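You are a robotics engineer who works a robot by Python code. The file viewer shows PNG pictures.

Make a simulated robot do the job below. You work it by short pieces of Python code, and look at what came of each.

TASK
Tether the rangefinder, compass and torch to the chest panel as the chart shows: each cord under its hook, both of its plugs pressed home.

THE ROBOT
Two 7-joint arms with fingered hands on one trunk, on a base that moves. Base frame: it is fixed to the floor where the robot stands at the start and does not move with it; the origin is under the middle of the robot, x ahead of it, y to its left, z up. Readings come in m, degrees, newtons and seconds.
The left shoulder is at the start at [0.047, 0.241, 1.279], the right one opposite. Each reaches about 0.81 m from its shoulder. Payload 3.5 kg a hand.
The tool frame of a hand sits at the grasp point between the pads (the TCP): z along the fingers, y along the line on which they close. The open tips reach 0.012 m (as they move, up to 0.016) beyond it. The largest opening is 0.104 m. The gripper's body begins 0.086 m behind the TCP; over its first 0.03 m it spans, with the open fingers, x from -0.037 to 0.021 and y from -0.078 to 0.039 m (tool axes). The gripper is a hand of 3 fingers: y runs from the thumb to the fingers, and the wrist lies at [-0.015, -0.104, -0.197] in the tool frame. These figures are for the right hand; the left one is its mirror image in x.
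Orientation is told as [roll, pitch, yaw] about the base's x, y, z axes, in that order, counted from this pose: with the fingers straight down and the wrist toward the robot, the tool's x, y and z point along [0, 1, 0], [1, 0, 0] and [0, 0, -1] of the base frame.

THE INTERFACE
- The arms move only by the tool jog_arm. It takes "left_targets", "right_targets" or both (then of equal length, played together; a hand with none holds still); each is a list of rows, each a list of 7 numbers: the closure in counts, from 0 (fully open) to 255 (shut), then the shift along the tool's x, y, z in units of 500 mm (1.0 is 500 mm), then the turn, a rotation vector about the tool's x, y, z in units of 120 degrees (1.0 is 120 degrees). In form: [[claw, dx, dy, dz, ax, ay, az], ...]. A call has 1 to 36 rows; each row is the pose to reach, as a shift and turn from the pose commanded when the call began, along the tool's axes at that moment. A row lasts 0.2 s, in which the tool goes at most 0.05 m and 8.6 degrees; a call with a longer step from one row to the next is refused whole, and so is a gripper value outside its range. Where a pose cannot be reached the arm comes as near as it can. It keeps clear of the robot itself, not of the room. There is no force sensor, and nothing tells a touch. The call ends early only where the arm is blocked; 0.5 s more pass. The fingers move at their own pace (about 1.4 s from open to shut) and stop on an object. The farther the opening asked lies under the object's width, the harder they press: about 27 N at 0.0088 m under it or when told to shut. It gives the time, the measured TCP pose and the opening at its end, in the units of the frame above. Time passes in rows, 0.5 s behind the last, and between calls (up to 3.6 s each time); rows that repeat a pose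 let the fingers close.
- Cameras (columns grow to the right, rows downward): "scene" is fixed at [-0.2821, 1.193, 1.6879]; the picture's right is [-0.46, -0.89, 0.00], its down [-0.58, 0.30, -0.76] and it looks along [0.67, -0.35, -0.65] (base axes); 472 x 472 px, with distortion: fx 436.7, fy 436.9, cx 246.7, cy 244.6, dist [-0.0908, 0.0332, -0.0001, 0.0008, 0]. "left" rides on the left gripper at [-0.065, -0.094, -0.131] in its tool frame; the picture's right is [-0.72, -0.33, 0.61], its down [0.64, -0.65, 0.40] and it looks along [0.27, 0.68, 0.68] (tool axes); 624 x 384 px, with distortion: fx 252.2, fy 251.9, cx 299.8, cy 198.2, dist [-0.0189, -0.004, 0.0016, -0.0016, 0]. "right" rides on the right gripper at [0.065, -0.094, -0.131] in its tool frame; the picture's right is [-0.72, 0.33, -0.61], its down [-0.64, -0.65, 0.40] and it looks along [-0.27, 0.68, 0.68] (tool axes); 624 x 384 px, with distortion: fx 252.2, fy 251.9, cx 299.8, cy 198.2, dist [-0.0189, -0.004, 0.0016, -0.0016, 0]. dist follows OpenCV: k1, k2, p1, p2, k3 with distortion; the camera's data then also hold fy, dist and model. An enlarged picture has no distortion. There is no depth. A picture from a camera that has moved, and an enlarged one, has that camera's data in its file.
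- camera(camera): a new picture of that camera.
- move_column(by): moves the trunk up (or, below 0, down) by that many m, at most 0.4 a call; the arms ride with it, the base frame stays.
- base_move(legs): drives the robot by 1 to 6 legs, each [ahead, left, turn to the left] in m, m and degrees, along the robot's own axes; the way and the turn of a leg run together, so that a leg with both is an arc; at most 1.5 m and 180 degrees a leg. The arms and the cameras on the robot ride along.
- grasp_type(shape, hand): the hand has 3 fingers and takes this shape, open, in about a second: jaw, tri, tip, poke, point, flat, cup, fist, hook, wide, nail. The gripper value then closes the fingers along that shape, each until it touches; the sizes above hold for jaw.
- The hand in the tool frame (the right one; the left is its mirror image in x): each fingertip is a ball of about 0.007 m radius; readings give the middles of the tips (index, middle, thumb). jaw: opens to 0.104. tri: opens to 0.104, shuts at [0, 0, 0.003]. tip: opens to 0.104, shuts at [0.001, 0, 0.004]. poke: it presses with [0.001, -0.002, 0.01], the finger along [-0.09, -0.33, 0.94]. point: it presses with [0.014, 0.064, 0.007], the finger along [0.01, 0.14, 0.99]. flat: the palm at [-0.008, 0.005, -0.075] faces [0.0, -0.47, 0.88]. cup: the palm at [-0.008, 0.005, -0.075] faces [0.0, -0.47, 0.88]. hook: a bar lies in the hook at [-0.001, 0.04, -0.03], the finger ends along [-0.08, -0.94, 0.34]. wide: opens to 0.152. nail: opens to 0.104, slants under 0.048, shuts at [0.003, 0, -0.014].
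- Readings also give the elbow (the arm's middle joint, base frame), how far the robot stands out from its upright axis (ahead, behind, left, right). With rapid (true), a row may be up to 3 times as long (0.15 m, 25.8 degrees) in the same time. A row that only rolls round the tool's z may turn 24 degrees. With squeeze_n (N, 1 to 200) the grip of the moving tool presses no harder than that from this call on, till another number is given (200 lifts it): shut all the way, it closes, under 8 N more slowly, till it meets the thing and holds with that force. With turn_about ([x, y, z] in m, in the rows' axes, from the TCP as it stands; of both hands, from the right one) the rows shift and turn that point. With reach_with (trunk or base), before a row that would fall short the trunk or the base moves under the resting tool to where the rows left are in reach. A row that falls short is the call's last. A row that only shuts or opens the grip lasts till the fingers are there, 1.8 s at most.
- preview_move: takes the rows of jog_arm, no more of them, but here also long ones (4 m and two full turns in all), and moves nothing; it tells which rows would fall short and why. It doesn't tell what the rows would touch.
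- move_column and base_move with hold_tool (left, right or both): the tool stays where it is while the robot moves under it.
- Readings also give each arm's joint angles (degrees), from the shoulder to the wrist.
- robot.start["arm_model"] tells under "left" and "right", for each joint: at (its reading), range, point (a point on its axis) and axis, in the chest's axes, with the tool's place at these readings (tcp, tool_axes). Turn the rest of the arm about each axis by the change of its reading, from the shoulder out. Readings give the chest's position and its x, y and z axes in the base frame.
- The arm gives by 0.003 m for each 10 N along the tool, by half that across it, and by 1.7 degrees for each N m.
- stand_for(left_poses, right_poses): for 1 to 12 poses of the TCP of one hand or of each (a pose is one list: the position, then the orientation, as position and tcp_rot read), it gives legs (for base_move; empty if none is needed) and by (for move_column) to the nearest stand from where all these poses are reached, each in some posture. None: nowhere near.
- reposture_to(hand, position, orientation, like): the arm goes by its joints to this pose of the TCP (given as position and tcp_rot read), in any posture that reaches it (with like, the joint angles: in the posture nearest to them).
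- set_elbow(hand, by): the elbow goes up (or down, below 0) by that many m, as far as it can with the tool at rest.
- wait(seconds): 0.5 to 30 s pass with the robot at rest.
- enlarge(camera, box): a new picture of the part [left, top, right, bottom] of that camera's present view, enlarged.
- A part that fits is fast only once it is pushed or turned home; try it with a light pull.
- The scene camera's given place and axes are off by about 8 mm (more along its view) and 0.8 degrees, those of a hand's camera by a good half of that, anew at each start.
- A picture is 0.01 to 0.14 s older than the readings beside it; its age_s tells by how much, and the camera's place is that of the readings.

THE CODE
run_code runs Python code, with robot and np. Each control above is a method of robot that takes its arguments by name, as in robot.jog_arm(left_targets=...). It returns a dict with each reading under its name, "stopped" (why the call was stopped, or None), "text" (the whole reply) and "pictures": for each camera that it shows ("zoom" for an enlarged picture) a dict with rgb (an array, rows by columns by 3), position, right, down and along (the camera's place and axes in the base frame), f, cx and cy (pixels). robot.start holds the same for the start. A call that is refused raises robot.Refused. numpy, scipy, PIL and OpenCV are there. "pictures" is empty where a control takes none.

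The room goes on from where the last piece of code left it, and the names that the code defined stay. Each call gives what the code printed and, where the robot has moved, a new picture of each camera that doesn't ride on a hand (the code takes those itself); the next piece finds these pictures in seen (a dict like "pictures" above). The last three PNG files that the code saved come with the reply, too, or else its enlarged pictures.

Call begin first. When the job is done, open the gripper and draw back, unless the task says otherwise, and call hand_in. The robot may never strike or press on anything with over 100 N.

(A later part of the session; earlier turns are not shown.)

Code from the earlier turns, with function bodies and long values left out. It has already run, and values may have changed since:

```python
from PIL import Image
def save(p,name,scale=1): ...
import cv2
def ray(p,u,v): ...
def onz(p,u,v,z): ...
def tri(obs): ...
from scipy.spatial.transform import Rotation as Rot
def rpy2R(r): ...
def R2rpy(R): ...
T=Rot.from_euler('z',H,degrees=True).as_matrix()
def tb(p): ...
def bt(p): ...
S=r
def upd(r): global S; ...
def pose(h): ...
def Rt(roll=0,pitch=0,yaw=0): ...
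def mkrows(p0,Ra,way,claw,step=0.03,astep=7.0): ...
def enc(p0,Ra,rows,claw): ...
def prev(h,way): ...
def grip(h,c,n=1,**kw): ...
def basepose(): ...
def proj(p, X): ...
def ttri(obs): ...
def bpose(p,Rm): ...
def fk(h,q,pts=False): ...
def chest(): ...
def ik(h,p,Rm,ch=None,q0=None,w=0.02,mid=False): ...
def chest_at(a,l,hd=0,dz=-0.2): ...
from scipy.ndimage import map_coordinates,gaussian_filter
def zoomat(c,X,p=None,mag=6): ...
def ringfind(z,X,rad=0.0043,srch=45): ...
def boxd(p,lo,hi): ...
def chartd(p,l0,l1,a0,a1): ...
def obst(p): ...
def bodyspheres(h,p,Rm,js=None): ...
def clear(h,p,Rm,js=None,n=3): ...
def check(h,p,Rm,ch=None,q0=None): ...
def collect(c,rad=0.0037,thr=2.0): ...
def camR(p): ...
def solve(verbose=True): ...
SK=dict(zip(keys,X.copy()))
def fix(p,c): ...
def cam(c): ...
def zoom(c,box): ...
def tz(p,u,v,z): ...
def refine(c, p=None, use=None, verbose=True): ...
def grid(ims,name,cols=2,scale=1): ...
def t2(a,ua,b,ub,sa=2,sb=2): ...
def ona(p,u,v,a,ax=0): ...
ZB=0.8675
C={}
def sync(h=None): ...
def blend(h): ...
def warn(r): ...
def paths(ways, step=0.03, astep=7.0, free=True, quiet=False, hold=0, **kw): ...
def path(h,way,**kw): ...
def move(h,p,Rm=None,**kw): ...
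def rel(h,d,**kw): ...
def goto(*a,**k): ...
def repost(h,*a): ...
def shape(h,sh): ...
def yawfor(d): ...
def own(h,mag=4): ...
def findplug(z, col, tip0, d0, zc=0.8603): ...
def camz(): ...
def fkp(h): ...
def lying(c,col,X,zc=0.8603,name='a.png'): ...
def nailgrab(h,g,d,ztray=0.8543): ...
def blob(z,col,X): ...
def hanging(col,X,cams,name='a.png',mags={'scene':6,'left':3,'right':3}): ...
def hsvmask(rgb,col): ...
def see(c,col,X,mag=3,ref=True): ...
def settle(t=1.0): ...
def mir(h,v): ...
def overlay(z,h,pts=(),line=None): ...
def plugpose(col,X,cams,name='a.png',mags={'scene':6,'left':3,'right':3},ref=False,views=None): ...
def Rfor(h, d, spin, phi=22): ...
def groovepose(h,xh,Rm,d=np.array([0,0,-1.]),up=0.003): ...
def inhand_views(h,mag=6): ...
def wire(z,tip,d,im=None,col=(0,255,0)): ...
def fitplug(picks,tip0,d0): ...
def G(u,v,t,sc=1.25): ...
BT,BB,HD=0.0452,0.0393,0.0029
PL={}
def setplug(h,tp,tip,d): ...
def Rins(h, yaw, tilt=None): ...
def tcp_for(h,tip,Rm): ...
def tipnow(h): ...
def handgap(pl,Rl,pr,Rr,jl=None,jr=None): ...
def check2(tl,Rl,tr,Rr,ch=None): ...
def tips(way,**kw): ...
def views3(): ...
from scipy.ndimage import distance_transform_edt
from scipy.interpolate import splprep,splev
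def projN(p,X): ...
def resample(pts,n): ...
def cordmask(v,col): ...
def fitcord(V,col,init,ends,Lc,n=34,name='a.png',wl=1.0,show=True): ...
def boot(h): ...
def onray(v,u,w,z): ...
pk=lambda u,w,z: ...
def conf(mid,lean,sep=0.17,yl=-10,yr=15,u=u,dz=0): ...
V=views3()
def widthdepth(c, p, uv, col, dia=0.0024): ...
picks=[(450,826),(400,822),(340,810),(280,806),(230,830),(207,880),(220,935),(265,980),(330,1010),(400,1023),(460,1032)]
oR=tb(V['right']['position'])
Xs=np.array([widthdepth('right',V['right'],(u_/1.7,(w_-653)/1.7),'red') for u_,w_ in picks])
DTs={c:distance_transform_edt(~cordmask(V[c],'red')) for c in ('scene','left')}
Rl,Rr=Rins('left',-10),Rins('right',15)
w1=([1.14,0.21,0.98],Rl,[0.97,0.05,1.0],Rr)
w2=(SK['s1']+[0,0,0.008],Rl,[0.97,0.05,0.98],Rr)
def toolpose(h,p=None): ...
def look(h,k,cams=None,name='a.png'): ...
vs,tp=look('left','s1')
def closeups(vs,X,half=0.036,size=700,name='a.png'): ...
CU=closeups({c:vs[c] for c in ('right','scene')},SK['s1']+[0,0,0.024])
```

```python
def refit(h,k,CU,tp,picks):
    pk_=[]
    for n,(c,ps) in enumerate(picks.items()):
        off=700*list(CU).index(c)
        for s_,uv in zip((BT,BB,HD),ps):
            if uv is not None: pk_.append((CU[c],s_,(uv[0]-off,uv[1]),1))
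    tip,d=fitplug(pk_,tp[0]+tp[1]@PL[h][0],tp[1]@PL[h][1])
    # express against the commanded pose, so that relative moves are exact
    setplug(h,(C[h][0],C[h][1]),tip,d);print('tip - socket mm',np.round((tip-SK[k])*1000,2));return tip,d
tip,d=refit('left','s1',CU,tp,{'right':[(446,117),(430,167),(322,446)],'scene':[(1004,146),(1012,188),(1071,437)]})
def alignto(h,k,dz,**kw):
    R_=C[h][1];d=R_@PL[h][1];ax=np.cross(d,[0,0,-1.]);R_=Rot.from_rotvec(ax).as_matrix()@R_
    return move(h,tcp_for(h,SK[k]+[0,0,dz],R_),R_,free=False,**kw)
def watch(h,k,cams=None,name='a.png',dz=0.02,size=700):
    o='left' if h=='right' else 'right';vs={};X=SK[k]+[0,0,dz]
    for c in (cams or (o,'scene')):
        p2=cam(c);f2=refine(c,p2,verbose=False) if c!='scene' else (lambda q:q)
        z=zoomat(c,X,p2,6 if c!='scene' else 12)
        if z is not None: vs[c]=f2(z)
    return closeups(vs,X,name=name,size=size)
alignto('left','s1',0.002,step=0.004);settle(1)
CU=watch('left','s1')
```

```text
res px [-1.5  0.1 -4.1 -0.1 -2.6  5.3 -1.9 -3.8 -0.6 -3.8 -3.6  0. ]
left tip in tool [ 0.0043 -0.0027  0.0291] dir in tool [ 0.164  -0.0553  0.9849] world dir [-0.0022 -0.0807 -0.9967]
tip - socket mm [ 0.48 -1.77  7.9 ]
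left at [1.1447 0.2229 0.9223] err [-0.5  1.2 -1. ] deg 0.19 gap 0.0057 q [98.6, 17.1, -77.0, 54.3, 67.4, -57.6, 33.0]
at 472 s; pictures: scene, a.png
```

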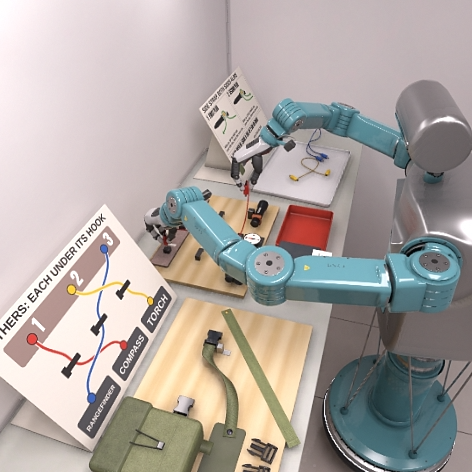

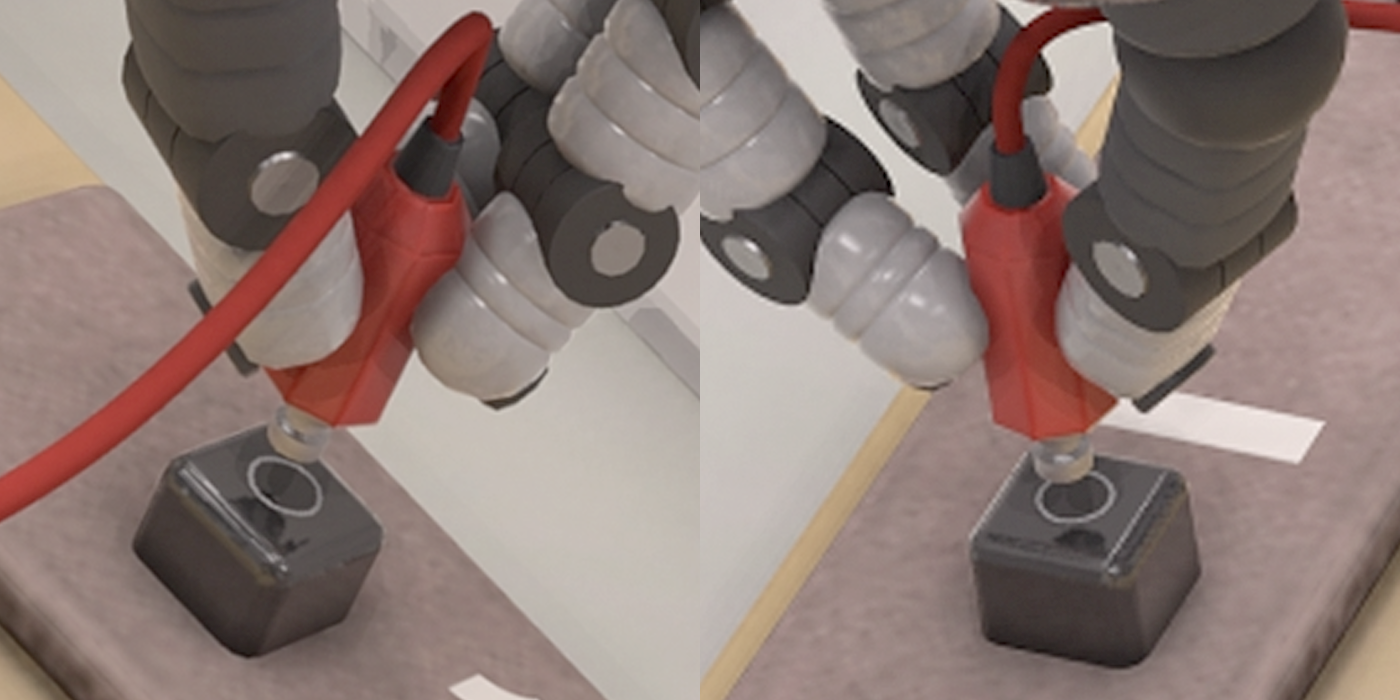

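```python
tip,d=refit('left','s1',CU,(C['left'][0],C['left'][1]),{'right':[(446,131),(427,179),(299,435)],'scene':[(1013,146),(1017,191),(1063,456)]})
alignto('left','s1',0.001,step=0.003,quiet=True)
ims=[]
def snap(h,k,size=400):
    cu=watch(h,k,size=size,name='tmp.png');return [(255*(q['rgb']/255.)**0.7).astype(np.uint8) for q in cu.values()]
for dz in (-0.003,-0.007,-0.0105):
    alignto('left','s1',dz,step=0.002,squeeze_n=15);settle(0.5);ims+=snap('left','s1');print(fkp('left')-C['left'][0],S['left_fingertips'])
import os;os.remove('tmp.png')
grid(ims[0::2]+ims[1::2],'a.png',3,1.3)
```

```text
res px [-0.7  0.6 -3.6 -1.5 -0.4  4.2 -2.2 -3.4  0.9 -3.5 -2.3  2.5]
left tip in tool [ 0.0051 -0.0026  0.0279] dir in tool [ 0.1662 -0.0556  0.9845] world dir [ 0.0001  0.0022 -1.    ]
tip - socket mm [0.17 1.02 3.11]
left at [1.1449 0.2202 0.9172] err [-0.2 -0.6  0.1] deg 0.19 gap 0.0045 q [98.0, 17.0, -77.0, 54.3, 66.9, -57.0, 33.3]
[0.0011 0.0002 0.0003] [[-0.0091, 0.0051, 0.0048], [0.0099, 0.0075, 0.0026], [-0.0009, -0.0123, 0.0016]]
left at [1.146  0.2213 0.9148] err [0.9 0.5 1.7] deg 0.22 gap 0.0045 q [97.7, 17.0, -77.1, 54.5, 66.6, -56.7, 33.5]
[ 0.0007 -0.0007  0.0015] [[-0.0091, 0.0051, 0.0048], [0.0099, 0.0075, 0.0026], [-0.0009, -0.0123, 0.0016]]
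left at [1.1446 0.2207 0.9127] err [-0.4 -0.1  3.1] deg 0.15 gap 0.0053 q [97.4, 17.0, -77.0, 54.4, 66.5, -56.4, 33.5]
[ 0.0006 -0.0004  0.0028] [[-0.0083, 0.0048, 0.0035], [0.0099, 0.0075, 0.0026], [0.0015, -0.0116, 0.0015]]
at 476 s; pictures: scene, a.png
```

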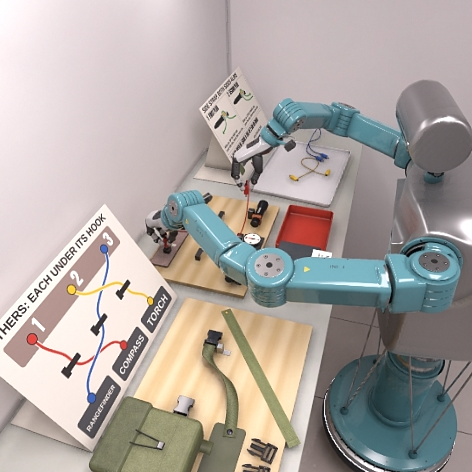

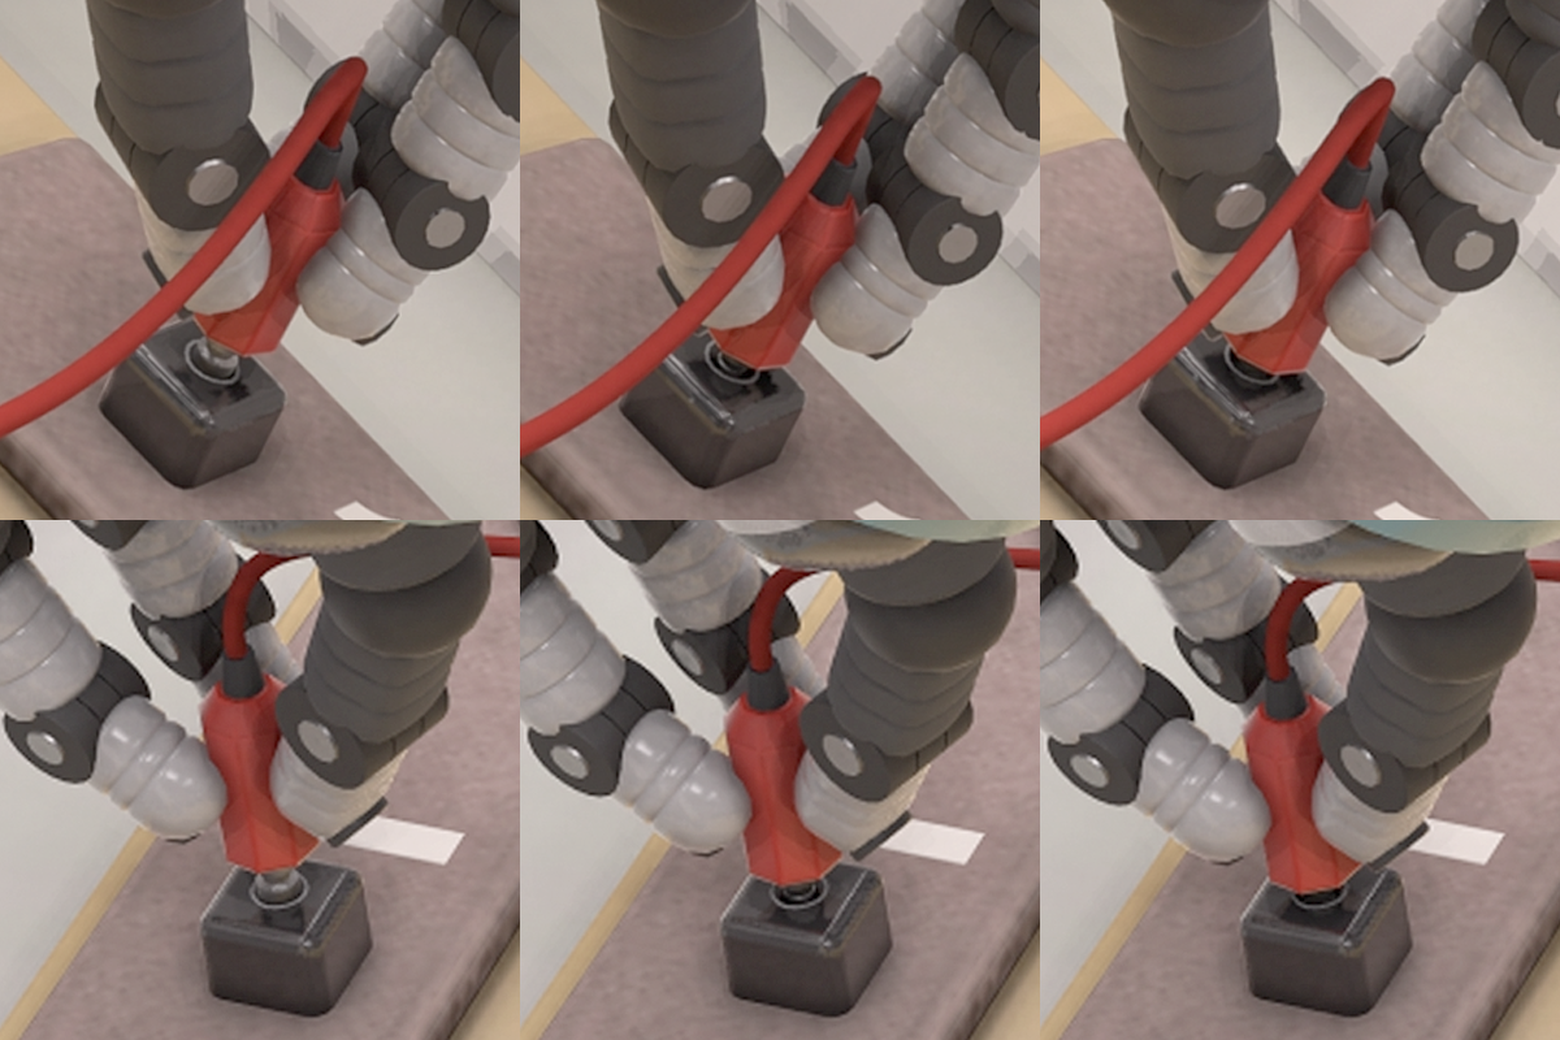

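```python
def snap(h,k,size=400,cams=None):
    cu=watch(h,k,cams=cams,size=size,name='/tmp/tmp.png');return [(255*(q['rgb']/255.)**0.7).astype(np.uint8) for q in cu.values()]
ims=[]
for dz in (-0.0125,-0.0145,-0.0165):
    alignto('left','s1',dz,step=0.002,squeeze_n=25,quiet=True);settle(0.5);ims+=snap('left','s1');print(dz,fkp('left')-C['left'][0],S['left_fingertips'])
grid(ims[0::2]+ims[1::2],'a.png',3,1.3)
```

```text
-0.0125 [ 0.0015 -0.0005  0.0041] [[-0.0057, 0.0047, 0.0039], [0.0091, 0.0079, 0.004], [0.0035, -0.012, 0.0027]]
-0.0145 [-0.0005 -0.0003  0.0037] [[-0.0094, -0.0006, 0.0037], [0.0093, 0.0091, 0.0034], [0.0023, -0.0104, 0.0009]]
-0.0165 [-0.001   0.0009  0.005 ] [[-0.0072, -0.0013, 0.0024], [0.0078, 0.01, 0.0042], [0.0021, -0.0082, 0.0006]]
at 481 s; pictures: scene, tmp.png, a.png
```

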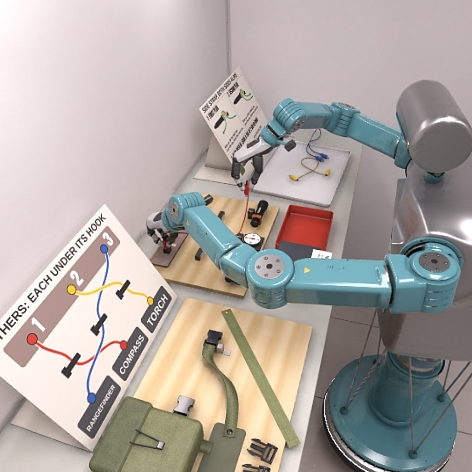

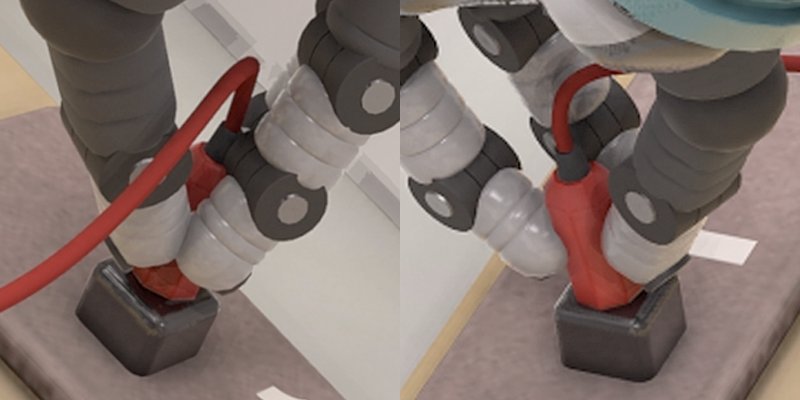

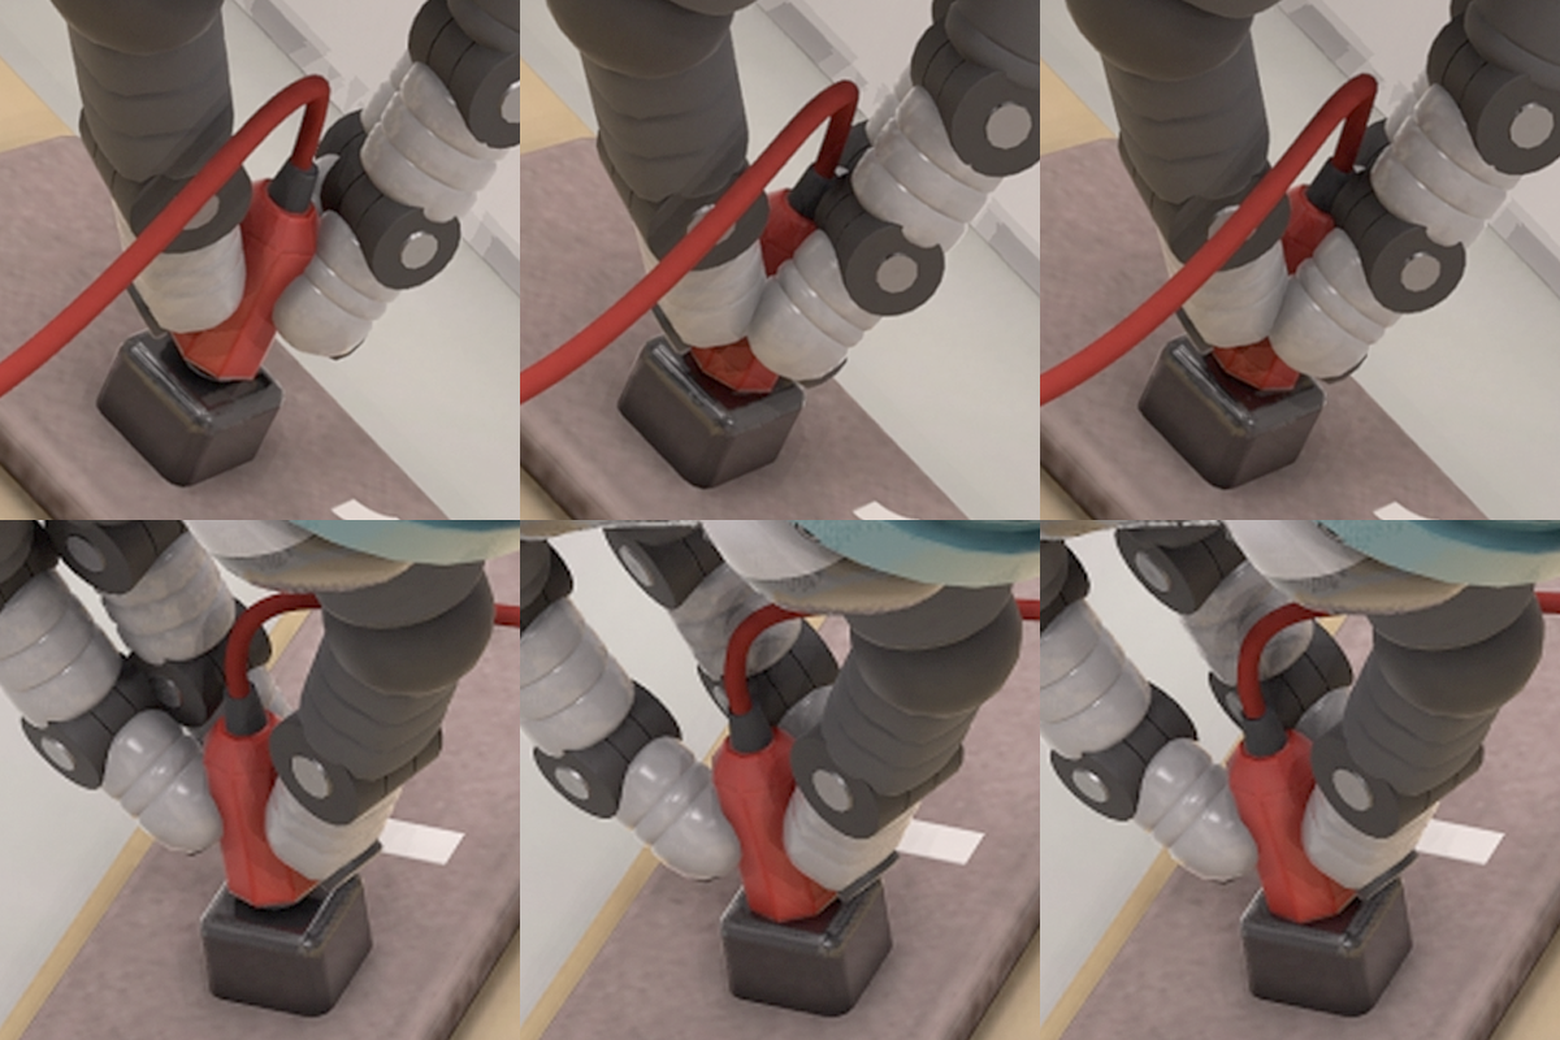

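```python
rel('left',[0,0,0.004],free=False,quiet=True,squeeze_n=8)
grip('left',185);settle(1)
CU=watch('left','s1',dz=0.012)
def seatcheck(CU,k,name='b.png'):
    grid([(255*(wire(z,SK[k]-[0,0,0.0099],np.array([0,0,-1.]))/255.)**0.7).astype(np.uint8) for z in CU.values()],name,len(CU))
seatcheck(CU,'s1')
```

```text
left gap 0.0301 [[-0.0092, 0.0213, 0.0036], [0.0091, 0.0208, 0.0042], [-0.0003, -0.0219, 0.0034]]
at 484 s; pictures: scene, a.png, b.png
```

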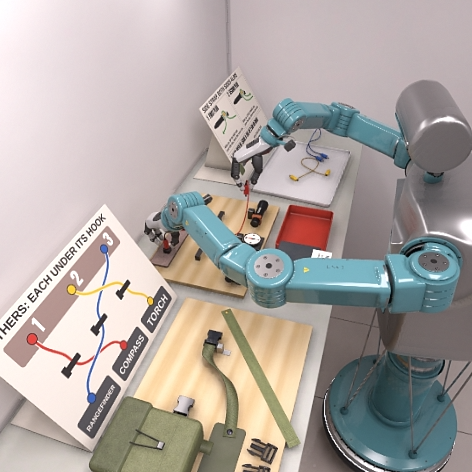

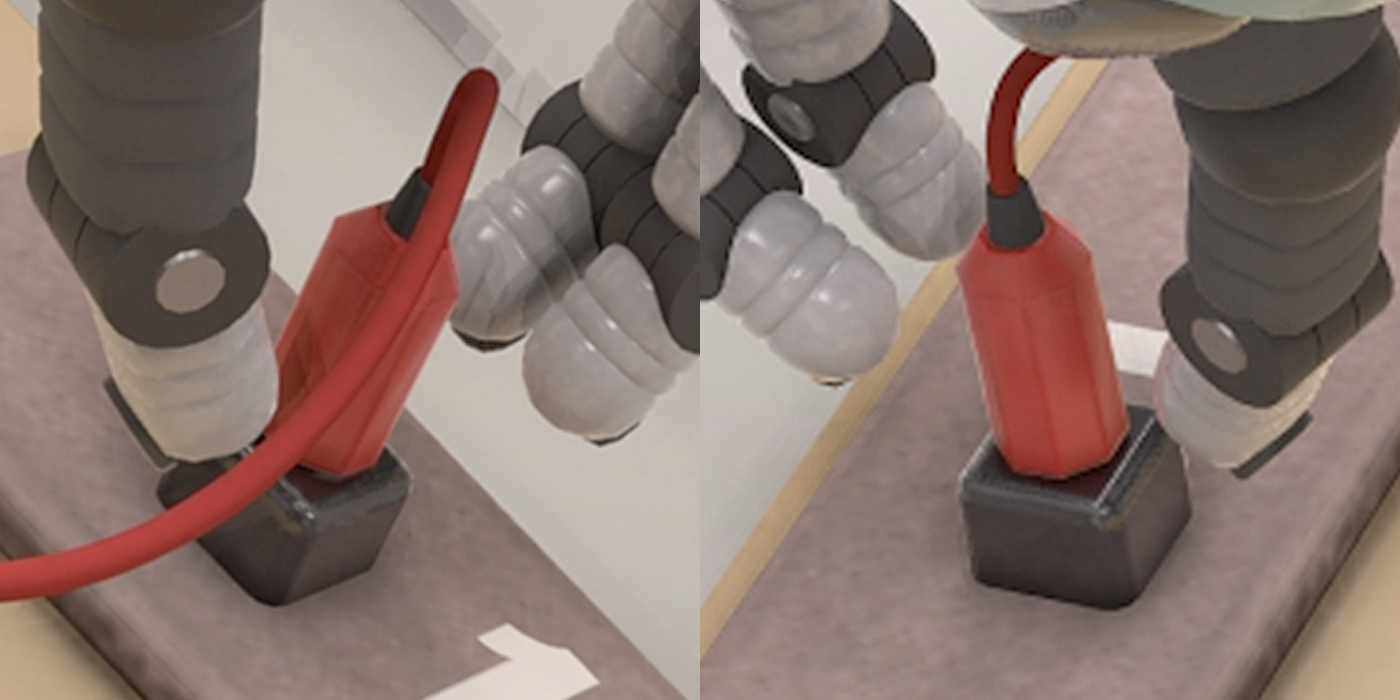

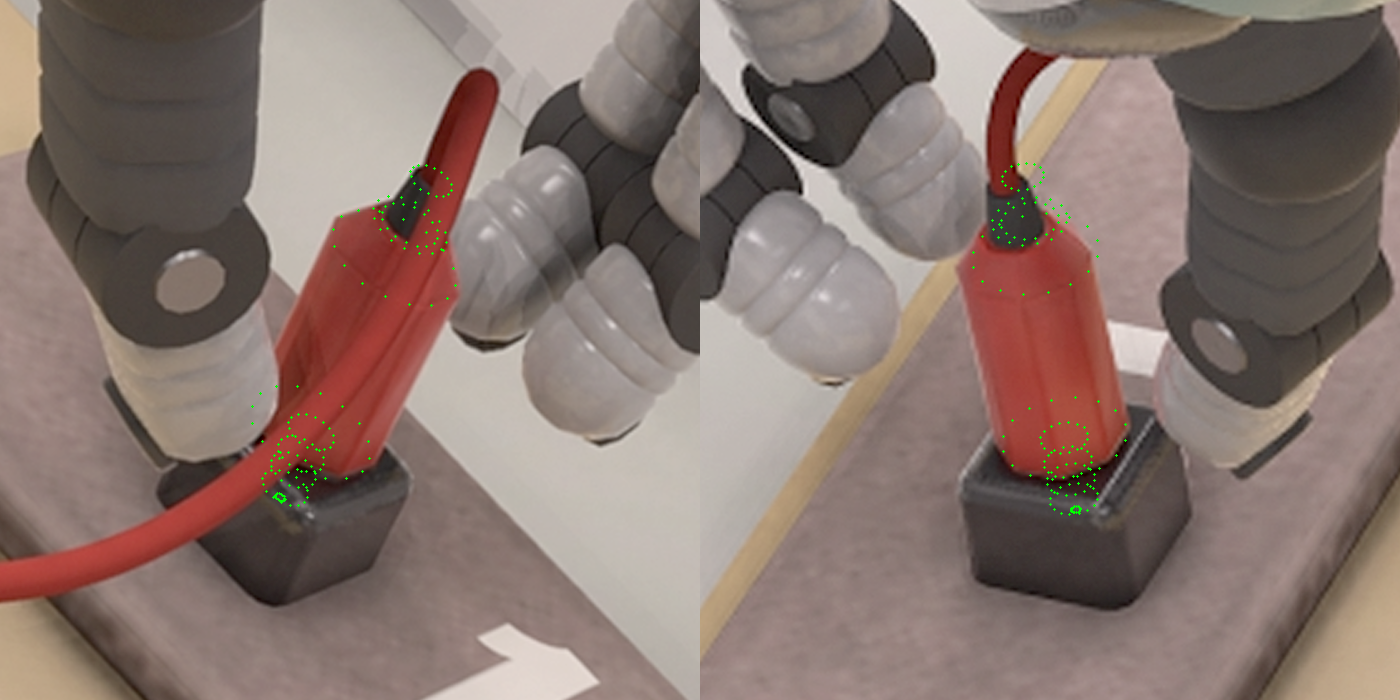

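```python
rel('left',[0,0,0.004],free=False,quiet=True)
grip('left',255,squeeze_n=2);settle(1);a=snap('left','s1')
rel('left',[0,0,0.003],step=0.0015,free=False);settle(0.5);b=snap('left','s1')
grip('left',185);c_=snap('left','s1')
grid([a[0],b[0],c_[0],a[1],b[1],c_[1]],'a.png',3,1.2)
rel('left',[0,0.012,0.05],step=0.008);settle(1)
V=views3.__call__() if False else None
save(cam('right'),'b.png',1.8);os.remove('/tmp/tmp.png')
```

```text
left gap 0.0072 [[-0.0092, 0.0064, 0.0042], [0.0082, 0.011, 0.004], [0.0003, -0.0153, 0.0029]]
left at [1.1447 0.2202 0.9132] err [-0.4 -0.6 -1.4] deg 0.21 gap 0.008 q [97.5, 16.9, -76.7, 54.4, 66.4, -57.0, 33.4]
left gap 0.0287 [[-0.0092, 0.0214, 0.0038], [0.0075, 0.0213, 0.0043], [0.0001, -0.0233, 0.0031]]
left at [1.1452 0.2303 0.9649] err [ 0.2 -2.5  0.3] deg 0.21 gap 0.0286 q [102.9, 18.0, -76.3, 54.1, 70.5, -61.3, 31.3]
at 492 s; pictures: scene, a.png, b.png
```

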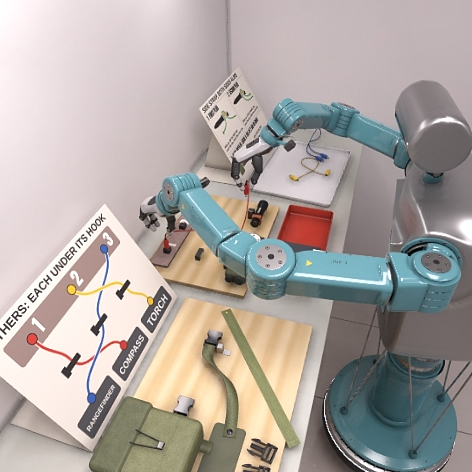

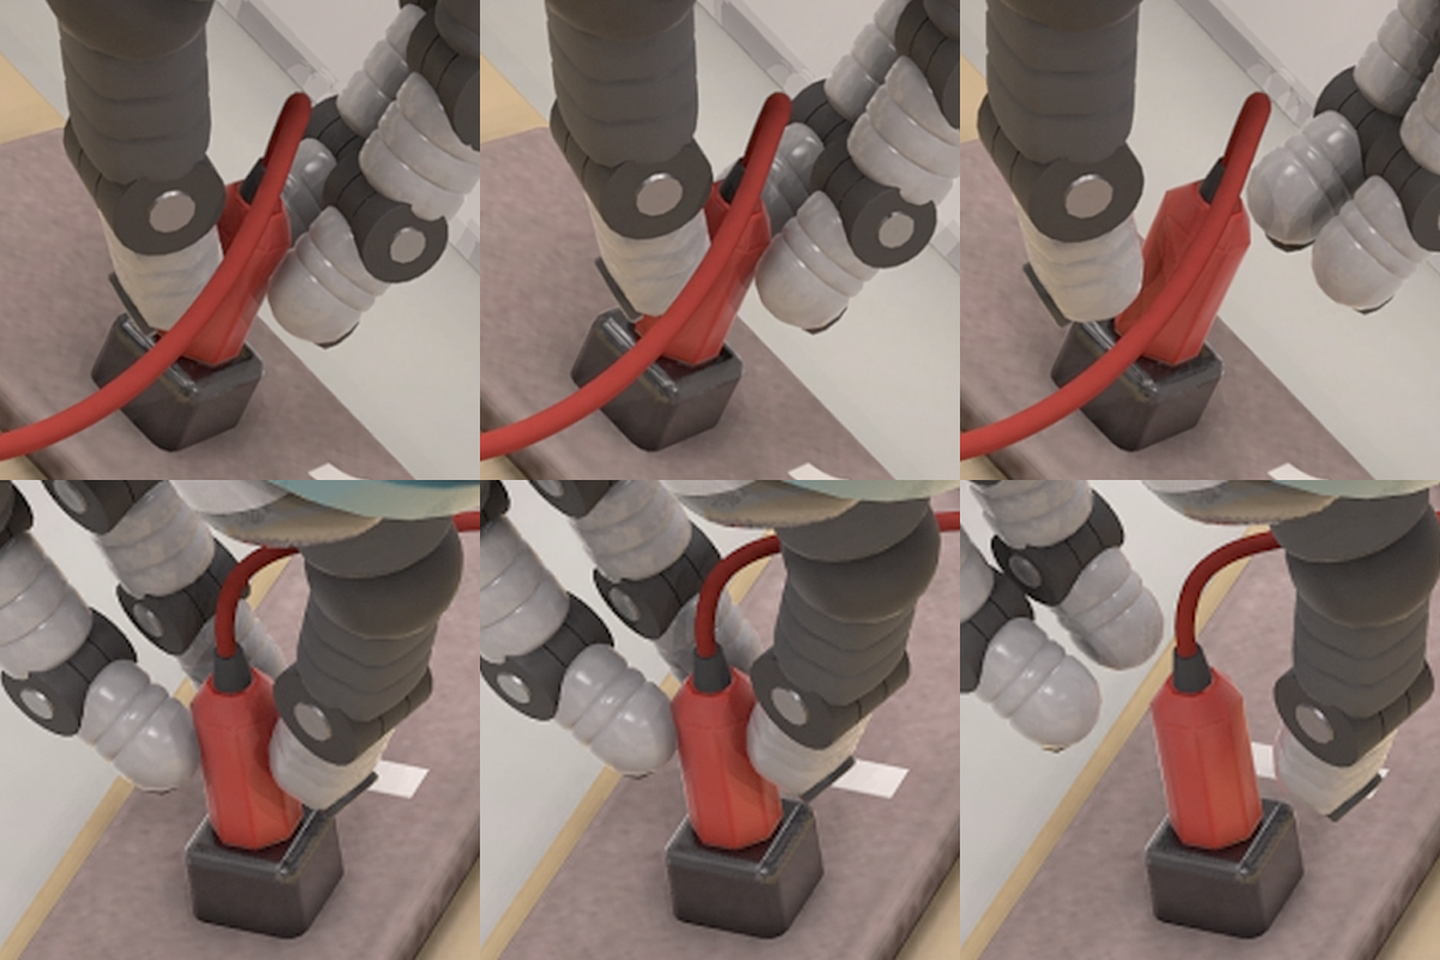

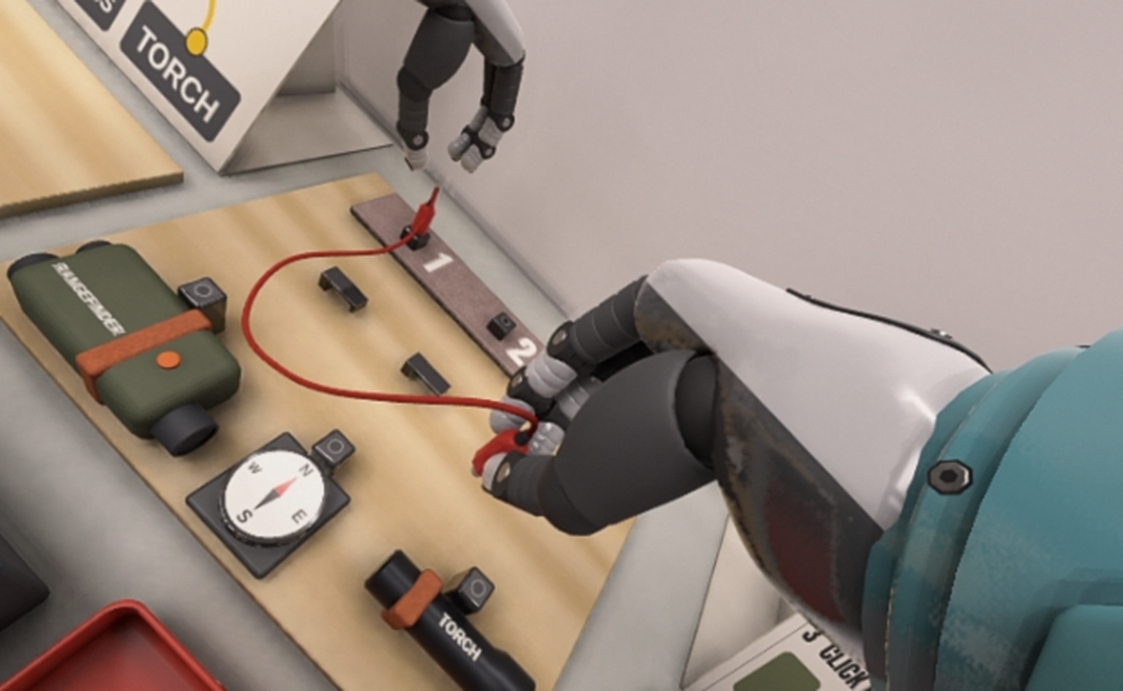

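```python
RV=Rt(-10,20,-20)
check('left',[1.0,0.29,1.03],RV)
path('left',[(np.array([1.12,0.24,1.02]),Rl),(np.array([1.0,0.29,1.03]),RV)],step=0.015);settle(1)
def skel(m):
    m=m.astype(np.uint8);dt=distance_transform_edt(m);return dt
def trace(p,col,start,direc,stepn=14,maxn=60,stop=None):
    m=hsvmask(p['rgb'],col);ys,xs=np.nonzero(m);Q=np.c_[xs,ys].astype(float)
    cur=np.array(start,float);d=np.array(direc,float);d/=np.linalg.norm(d);out=[]
    for i in range(maxn*4):
        best=None
        for st in (4,8,13,20):
            v=Q-cur;r=np.linalg.norm(v,axis=1);k=(abs(r-st)<1.5)&(v@d>(0.72 if st<10 else 0.88)*r)
            if k.sum()>=2: best=Q[k].mean(0);break
        if best is None: break
        nd=(best-cur)/np.linalg.norm(best-cur);d=0.5*d+0.5*nd;d/=np.linalg.norm(d);cur=best;out.append(cur)
        if stop is not None and np.linalg.norm(cur-stop)<10: break
    return np.array(out)
def views(cs=('left','right')):
    V={}
    for c in cs:
        p=cam(c);V[c]=refine(c,p,verbose=False)(p)
    return V
V=views();V['scene']=zoom('scene',[140,170,280,310]);grid([V['left'],V['right']],'a.png',1,1.7);save(V['scene'],'b.png',1.8)
```

```text
left [1.   0.29 1.03] err 0.0 [111.  31. -72.  72.  90. -93.  28.] [(0.098, 'knuck', 'Lchart'), (0.102, 'mid', 'Lchart'), (0.126, 'palm', 'Lchart')]
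left at [1.001  0.2906 1.0293] err [ 1.   0.6 -0.7] deg 0.1 gap 0.0286 q [110.4, 30.5, -72.0, 71.4, 90.0, -93.4, 27.7]
at 496 s; pictures: scene, a.png, b.png
```

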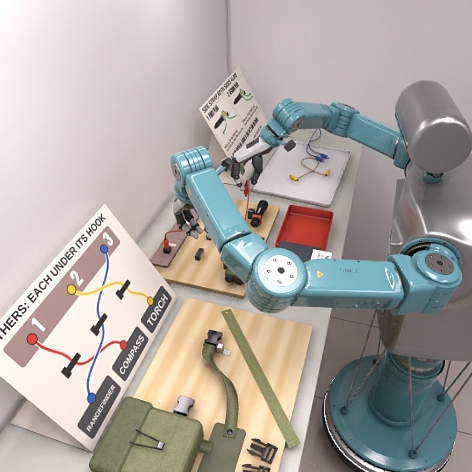

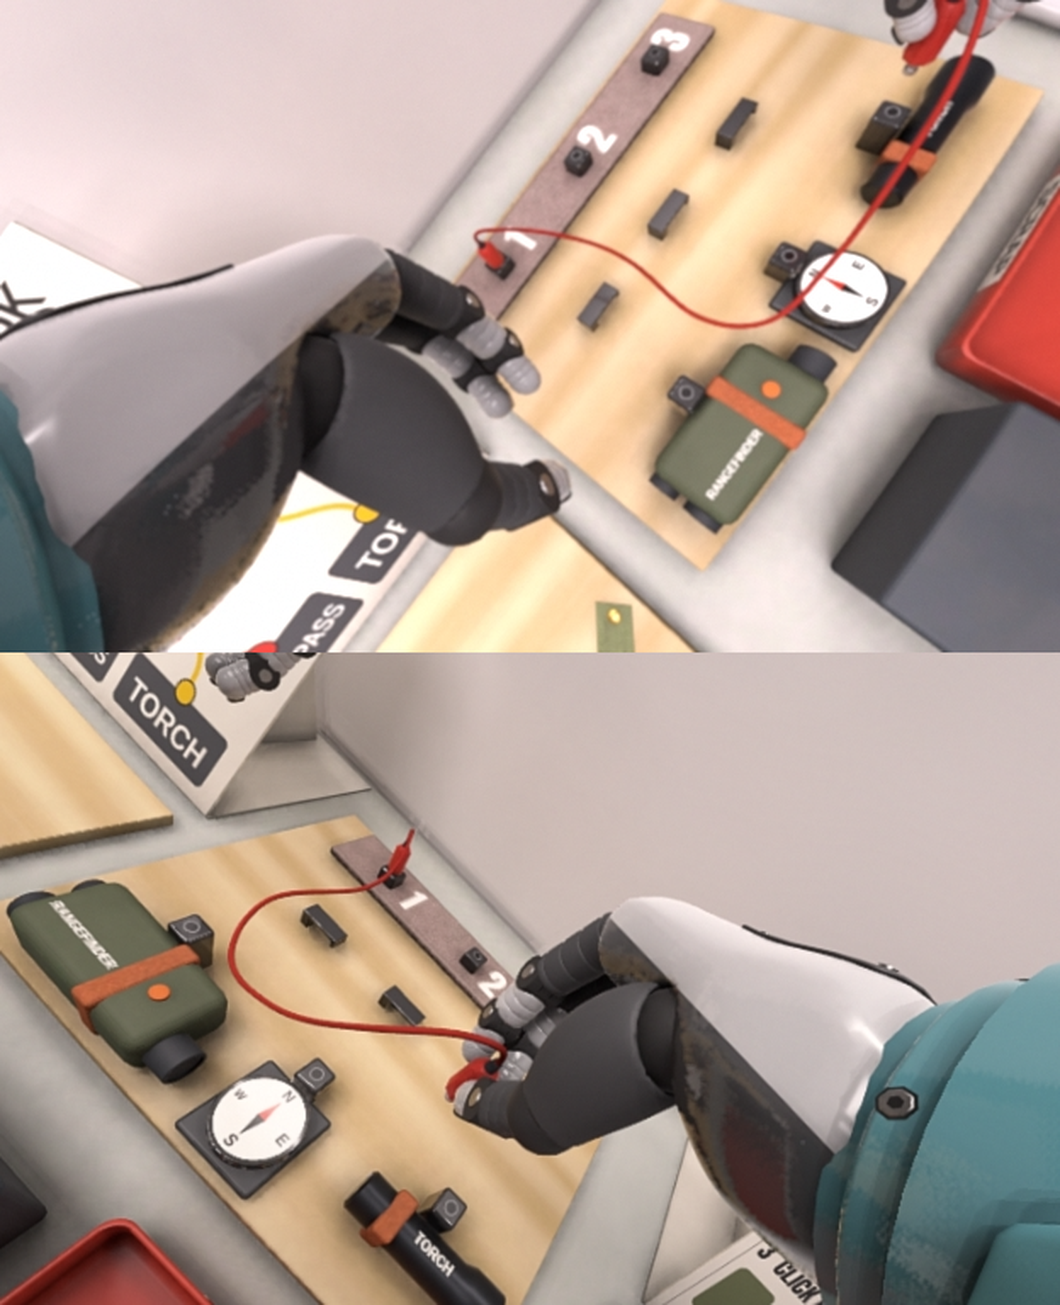

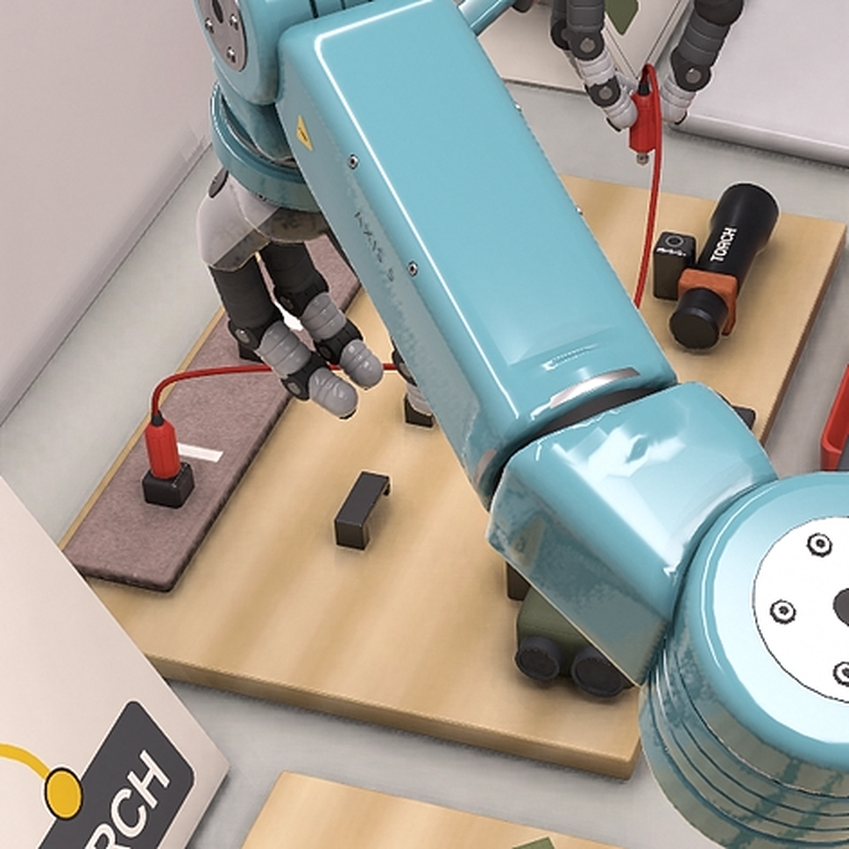

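```python
def stereo(V,ref,picks,col,start=None,end=None,name='a.png',spacing=9,prt=True):
    pk_=np.array(picks,float);tck,u_=splprep(pk_.T,s=0,k=min(3,len(pk_)-1));f=np.array(splev(np.linspace(0,1,300),tck)).T
    sl=np.r_[0,np.cumsum(np.linalg.norm(np.diff(f,axis=0),axis=1))];t=np.arange(0,sl[-1],spacing);uv=np.array([np.interp(t,sl,f[:,i]) for i in range(2)]).T
    ys,xs=np.nonzero(hsvmask(V[ref]['rgb'],col));Q=np.c_[xs,ys].astype(float)
    for i in range(len(uv)):
        for _ in range(2):
            k=np.linalg.norm(Q-uv[i],axis=1)<5
            if k.any(): uv[i]=Q[k].mean(0)
    ds=np.arange(0.05,0.5,0.001) if ref!='scene' else np.arange(0.95,1.45,0.001)
    DT={c:distance_transform_edt(~cordmask(v,col)) for c,v in V.items() if c!=ref}
    Xs=[];cost=[]
    for q in uv:
        o,d=ray(V[ref],*q);X=tb(o)+ds[:,None]*tb(d);c_=np.zeros(len(ds))
        for c,D in DT.items():
            w,z=projN(V[c],X);ins=(w[:,0]>0)&(w[:,1]>0)&(w[:,0]<D.shape[1]-1)&(w[:,1]<D.shape[0]-1)
            dd=map_coordinates(D,[w[:,1],w[:,0]],order=1,mode='nearest')*z/V[c]['f']*1000;c_+=np.where(ins,np.minimum(dd,4),4)
        c_+=np.where(X[:,2]<ZB+0.0005,50,0);Xs.append(X);cost.append(c_)
    lam=6000;acc=cost[0]+(lam*((Xs[0]-start)**2).sum(1) if start is not None else 0);back=[]
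    for i in range(1,len(uv)):
        M=acc[None,:]+lam*((Xs[i][:,None,:]-Xs[i-1][None,:,:])**2).sum(2);back.append(M.argmin(1));acc=M.min(1)+cost[i]
    if end is not None: acc=acc+lam*((Xs[-1]-end)**2).sum(1)
    j=acc.argmin();js=[j]
    for b in back[::-1]: j=b[j];js.append(j)
    js=js[::-1];X=np.array([Xs[i][j] for i,j in enumerate(js)]);ims=[]
    for c,v in V.items():
        im=v['rgb'].copy()
        for w in projN(v,X)[0]:
            if np.abs(w).max()<3000: cv2.circle(im,(int(round(w[0])),int(round(w[1]))),1,(0,255,0),-1)
        ims.append(im)
    if name: grid(ims[:2],name,2,1.3)
    Y=X if start is None else np.vstack([start,X]);sl=np.cumsum(np.r_[0,np.linalg.norm(np.diff(Y,axis=0),axis=1)])[-len(X):]
    if prt: print(np.c_[X,sl][::2])
    return X
top=lambda k: SK[k]+[0,0,0.0353]
XC=stereo(V,'left',np.array([(485,232),(540,232),(600,250),(650,285),(700,320),(750,325),(800,295),(850,240),(910,150),(960,75),(980,20)])/1.7,'red',top('s1'))
```

```text
[[1.1337 0.2151 0.944  0.0208]
 [1.1118 0.2039 0.9475 0.0457]
 [1.0939 0.1945 0.9439 0.0666]
 [1.0743 0.1888 0.9423 0.0878]
 [1.0531 0.1869 0.9438 0.1092]
 [1.0296 0.1861 0.9501 0.1338]
 [1.0068 0.1916 0.9543 0.1586]
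 [0.9945 0.1945 0.9553 0.1714]
 [0.9793 0.1931 0.9526 0.1869]
 [0.9668 0.1877 0.9501 0.2009]
 [0.9564 0.1778 0.9489 0.2154]
 [0.9503 0.1624 0.9463 0.2337]
 [0.949  0.1491 0.9511 0.2478]
 [0.9482 0.1374 0.9593 0.2622]
 [0.9477 0.1268 0.9665 0.275 ]
 [0.9481 0.1172 0.975  0.288 ]
 [0.9483 0.1104 0.9847 0.2999]
 [0.949  0.103  0.9929 0.3109]
 [0.9499 0.096  1.0014 0.322 ]
 [0.951  0.09   1.0096 0.3322]
 [0.9516 0.0841 1.0169 0.3417]
 [0.9531 0.0787 1.024  0.3507]
 [0.9559 0.0721 1.03   0.3602]]
at 496 s; pictures: a.png
```

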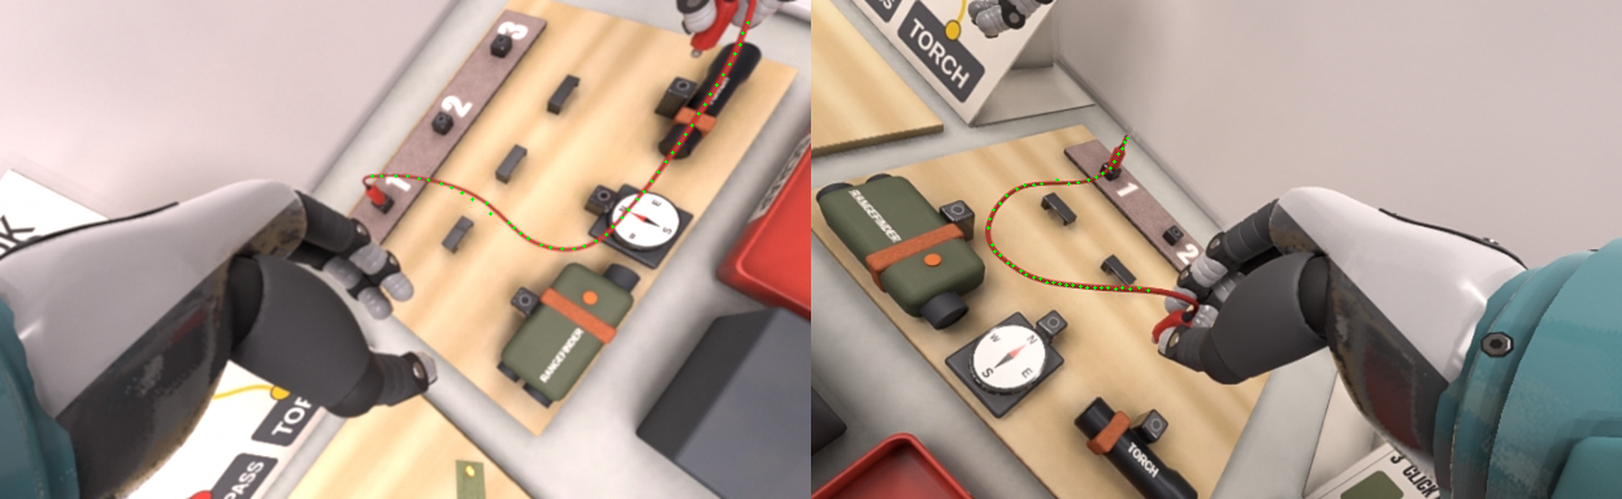

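```python
def Rn(h,yaw,roll,pitch=0):
    # yaw about the vertical; roll>0 lowers the inner (index) side; pitch<0 points the fingers forward
    return Rot.from_euler('z',yaw,degrees=True).as_matrix()@Rt(roll*(1 if h=='left' else -1),pitch,0)
pr,Rr=pose('right')
for yw in (-80,-70,-60):
  for p_ in ([1.05,0.187,0.96],[1.085,0.168,0.88],[1.085,0.212,0.88]):
    Rm=Rn('left',yw,12);q,e,js=ik('left',p_,Rm);print(yw,p_,round(e,3),np.round(q),clear('left',p_,Rm,js,2),handgap(np.array(p_),Rm,pr,Rr,js))
print(Rn('left',-70,12))
```

```text
-80 [1.05, 0.187, 0.96] 0.0 [ 98.  22. -68.  69.  91. -70. -39.] [(0.099, 'thumb', 'rfd'), (0.11, 'mid', 'rfd')] (0.087, 'knuck', 'knuck')
-80 [1.085, 0.168, 0.88] 0.0 [ 93.  13. -70.  52.  90. -63. -50.] [(0.036, 'mid', 'board'), (0.046, 'thumb', 'board')] (0.12, 'knuck', 'mid')
-80 [1.085, 0.212, 0.88] 0.0 [ 92.  19. -69.  56.  92. -65. -53.] [(0.036, 'mid', 'board'), (0.046, 'thumb', 'board')] (0.151, 'knuck', 'mid')
-70 [1.05, 0.187, 0.96] 0.0 [ 99.  23. -71.  74.  84. -67. -24.] [(0.097, 'thumb', 'rfd'), (0.114, 'mid', 'rfd')] (0.089, 'knuck', 'knuck')
-70 [1.085, 0.168, 0.88] 0.0 [ 93.  16. -73.  59.  83. -59. -33.] [(0.036, 'mid', 'board'), (0.046, 'thumb', 'board')] (0.123, 'knuck', 'mid')
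-70 [1.085, 0.212, 0.88] 0.0 [ 92.  22. -72.  63.  85. -60. -36.] [(0.036, 'mid', 'board'), (0.046, 'thumb', 'board')] (0.153, 'knuck', 'mid')
-60 [1.05, 0.187, 0.96] 0.0 [101.  24. -74.  78.  78. -66.  -9.] [(0.095, 'thumb', 'rfd'), (0.116, 'mid', 'board')] (0.092, 'knuck', 'knuck')
-60 [1.085, 0.168, 0.88] 0.0 [ 94.  17. -77.  65.  75. -57. -16.] [(0.036, 'mid', 'board'), (0.046, 'thumb', 'board')] (0.127, 'knuck', 'mid')
-60 [1.085, 0.212, 0.88] 0.0 [ 93.  23. -75.  69.  77. -58. -20.] [(0.036, 'mid', 'board'), (0.046, 'thumb', 'board')] (0.157, 'knuck', 'mid')
[[ 0.9192  0.342   0.1954]
 [ 0.3345 -0.9397  0.0711]
 [ 0.2079  0.     -0.9781]]
at 496 s; pictures: none, as the robot has not moved
```

```python
grip('left',255,squeeze_n=6);settle(1);print(S['left_fingertips'])
RP=Rn('left',-75,10)
NOTCH=np.array([0,-0.0005,0.0105])
cp=np.array([1.052,0.1868,0.944])
path('left',[(np.array([1.03,0.23,1.02]),Rn('left',-50,0)),(cp+[0,0,0.012]-RP@NOTCH,RP)],step=0.012,astep=5);settle(1)
def multi(X,cams=('left','right','scene'),mags={'left':3,'right':4,'scene':8},name='a.png',marks=(),ref=True,scale=1.25,cols=2):
    vs={};ims=[]
    for c in cams:
        p=cam(c);f=refine(c,p,verbose=False) if ref and c!='scene' else (lambda q:q);z=zoomat(c,np.array(X),p,mags[c])
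        if z is None: continue
        z=f(z);vs[c]=z;im=z['rgb'].copy()
        for m_ in marks: cv2.circle(im,tuple(int(round(v)) for v in proj(z,np.array(m_))),2,(0,255,0),-1)
        ims.append(im)
    grid(ims,name,cols,scale);return vs
p_,R_=pose('left');nt=p_+R_@NOTCH
vs=multi(cp,marks=[nt-[0,0,0.012]+R_[:,0]*t for t in (-0.02,0,0.02)])
```

```text
left gap 0.0 [[-0.0099, 0.0048, 0.0032], [0.0087, 0.0026, 0.0041], [-0.0001, -0.0059, 0.0025]]
[[-0.0091, 0.0026, 0.0047], [0.0083, 0.003, 0.0038], [-0.0001, -0.0046, 0.0034]]
left at [1.0497 0.184  0.9648] err [-0.7 -1.9 -1.5] deg 0.17 gap 0.0 q [98.7, 21.0, -68.2, 68.7, 88.7, -70.4, -32.2]
at 504 s; pictures: scene, a.png
```

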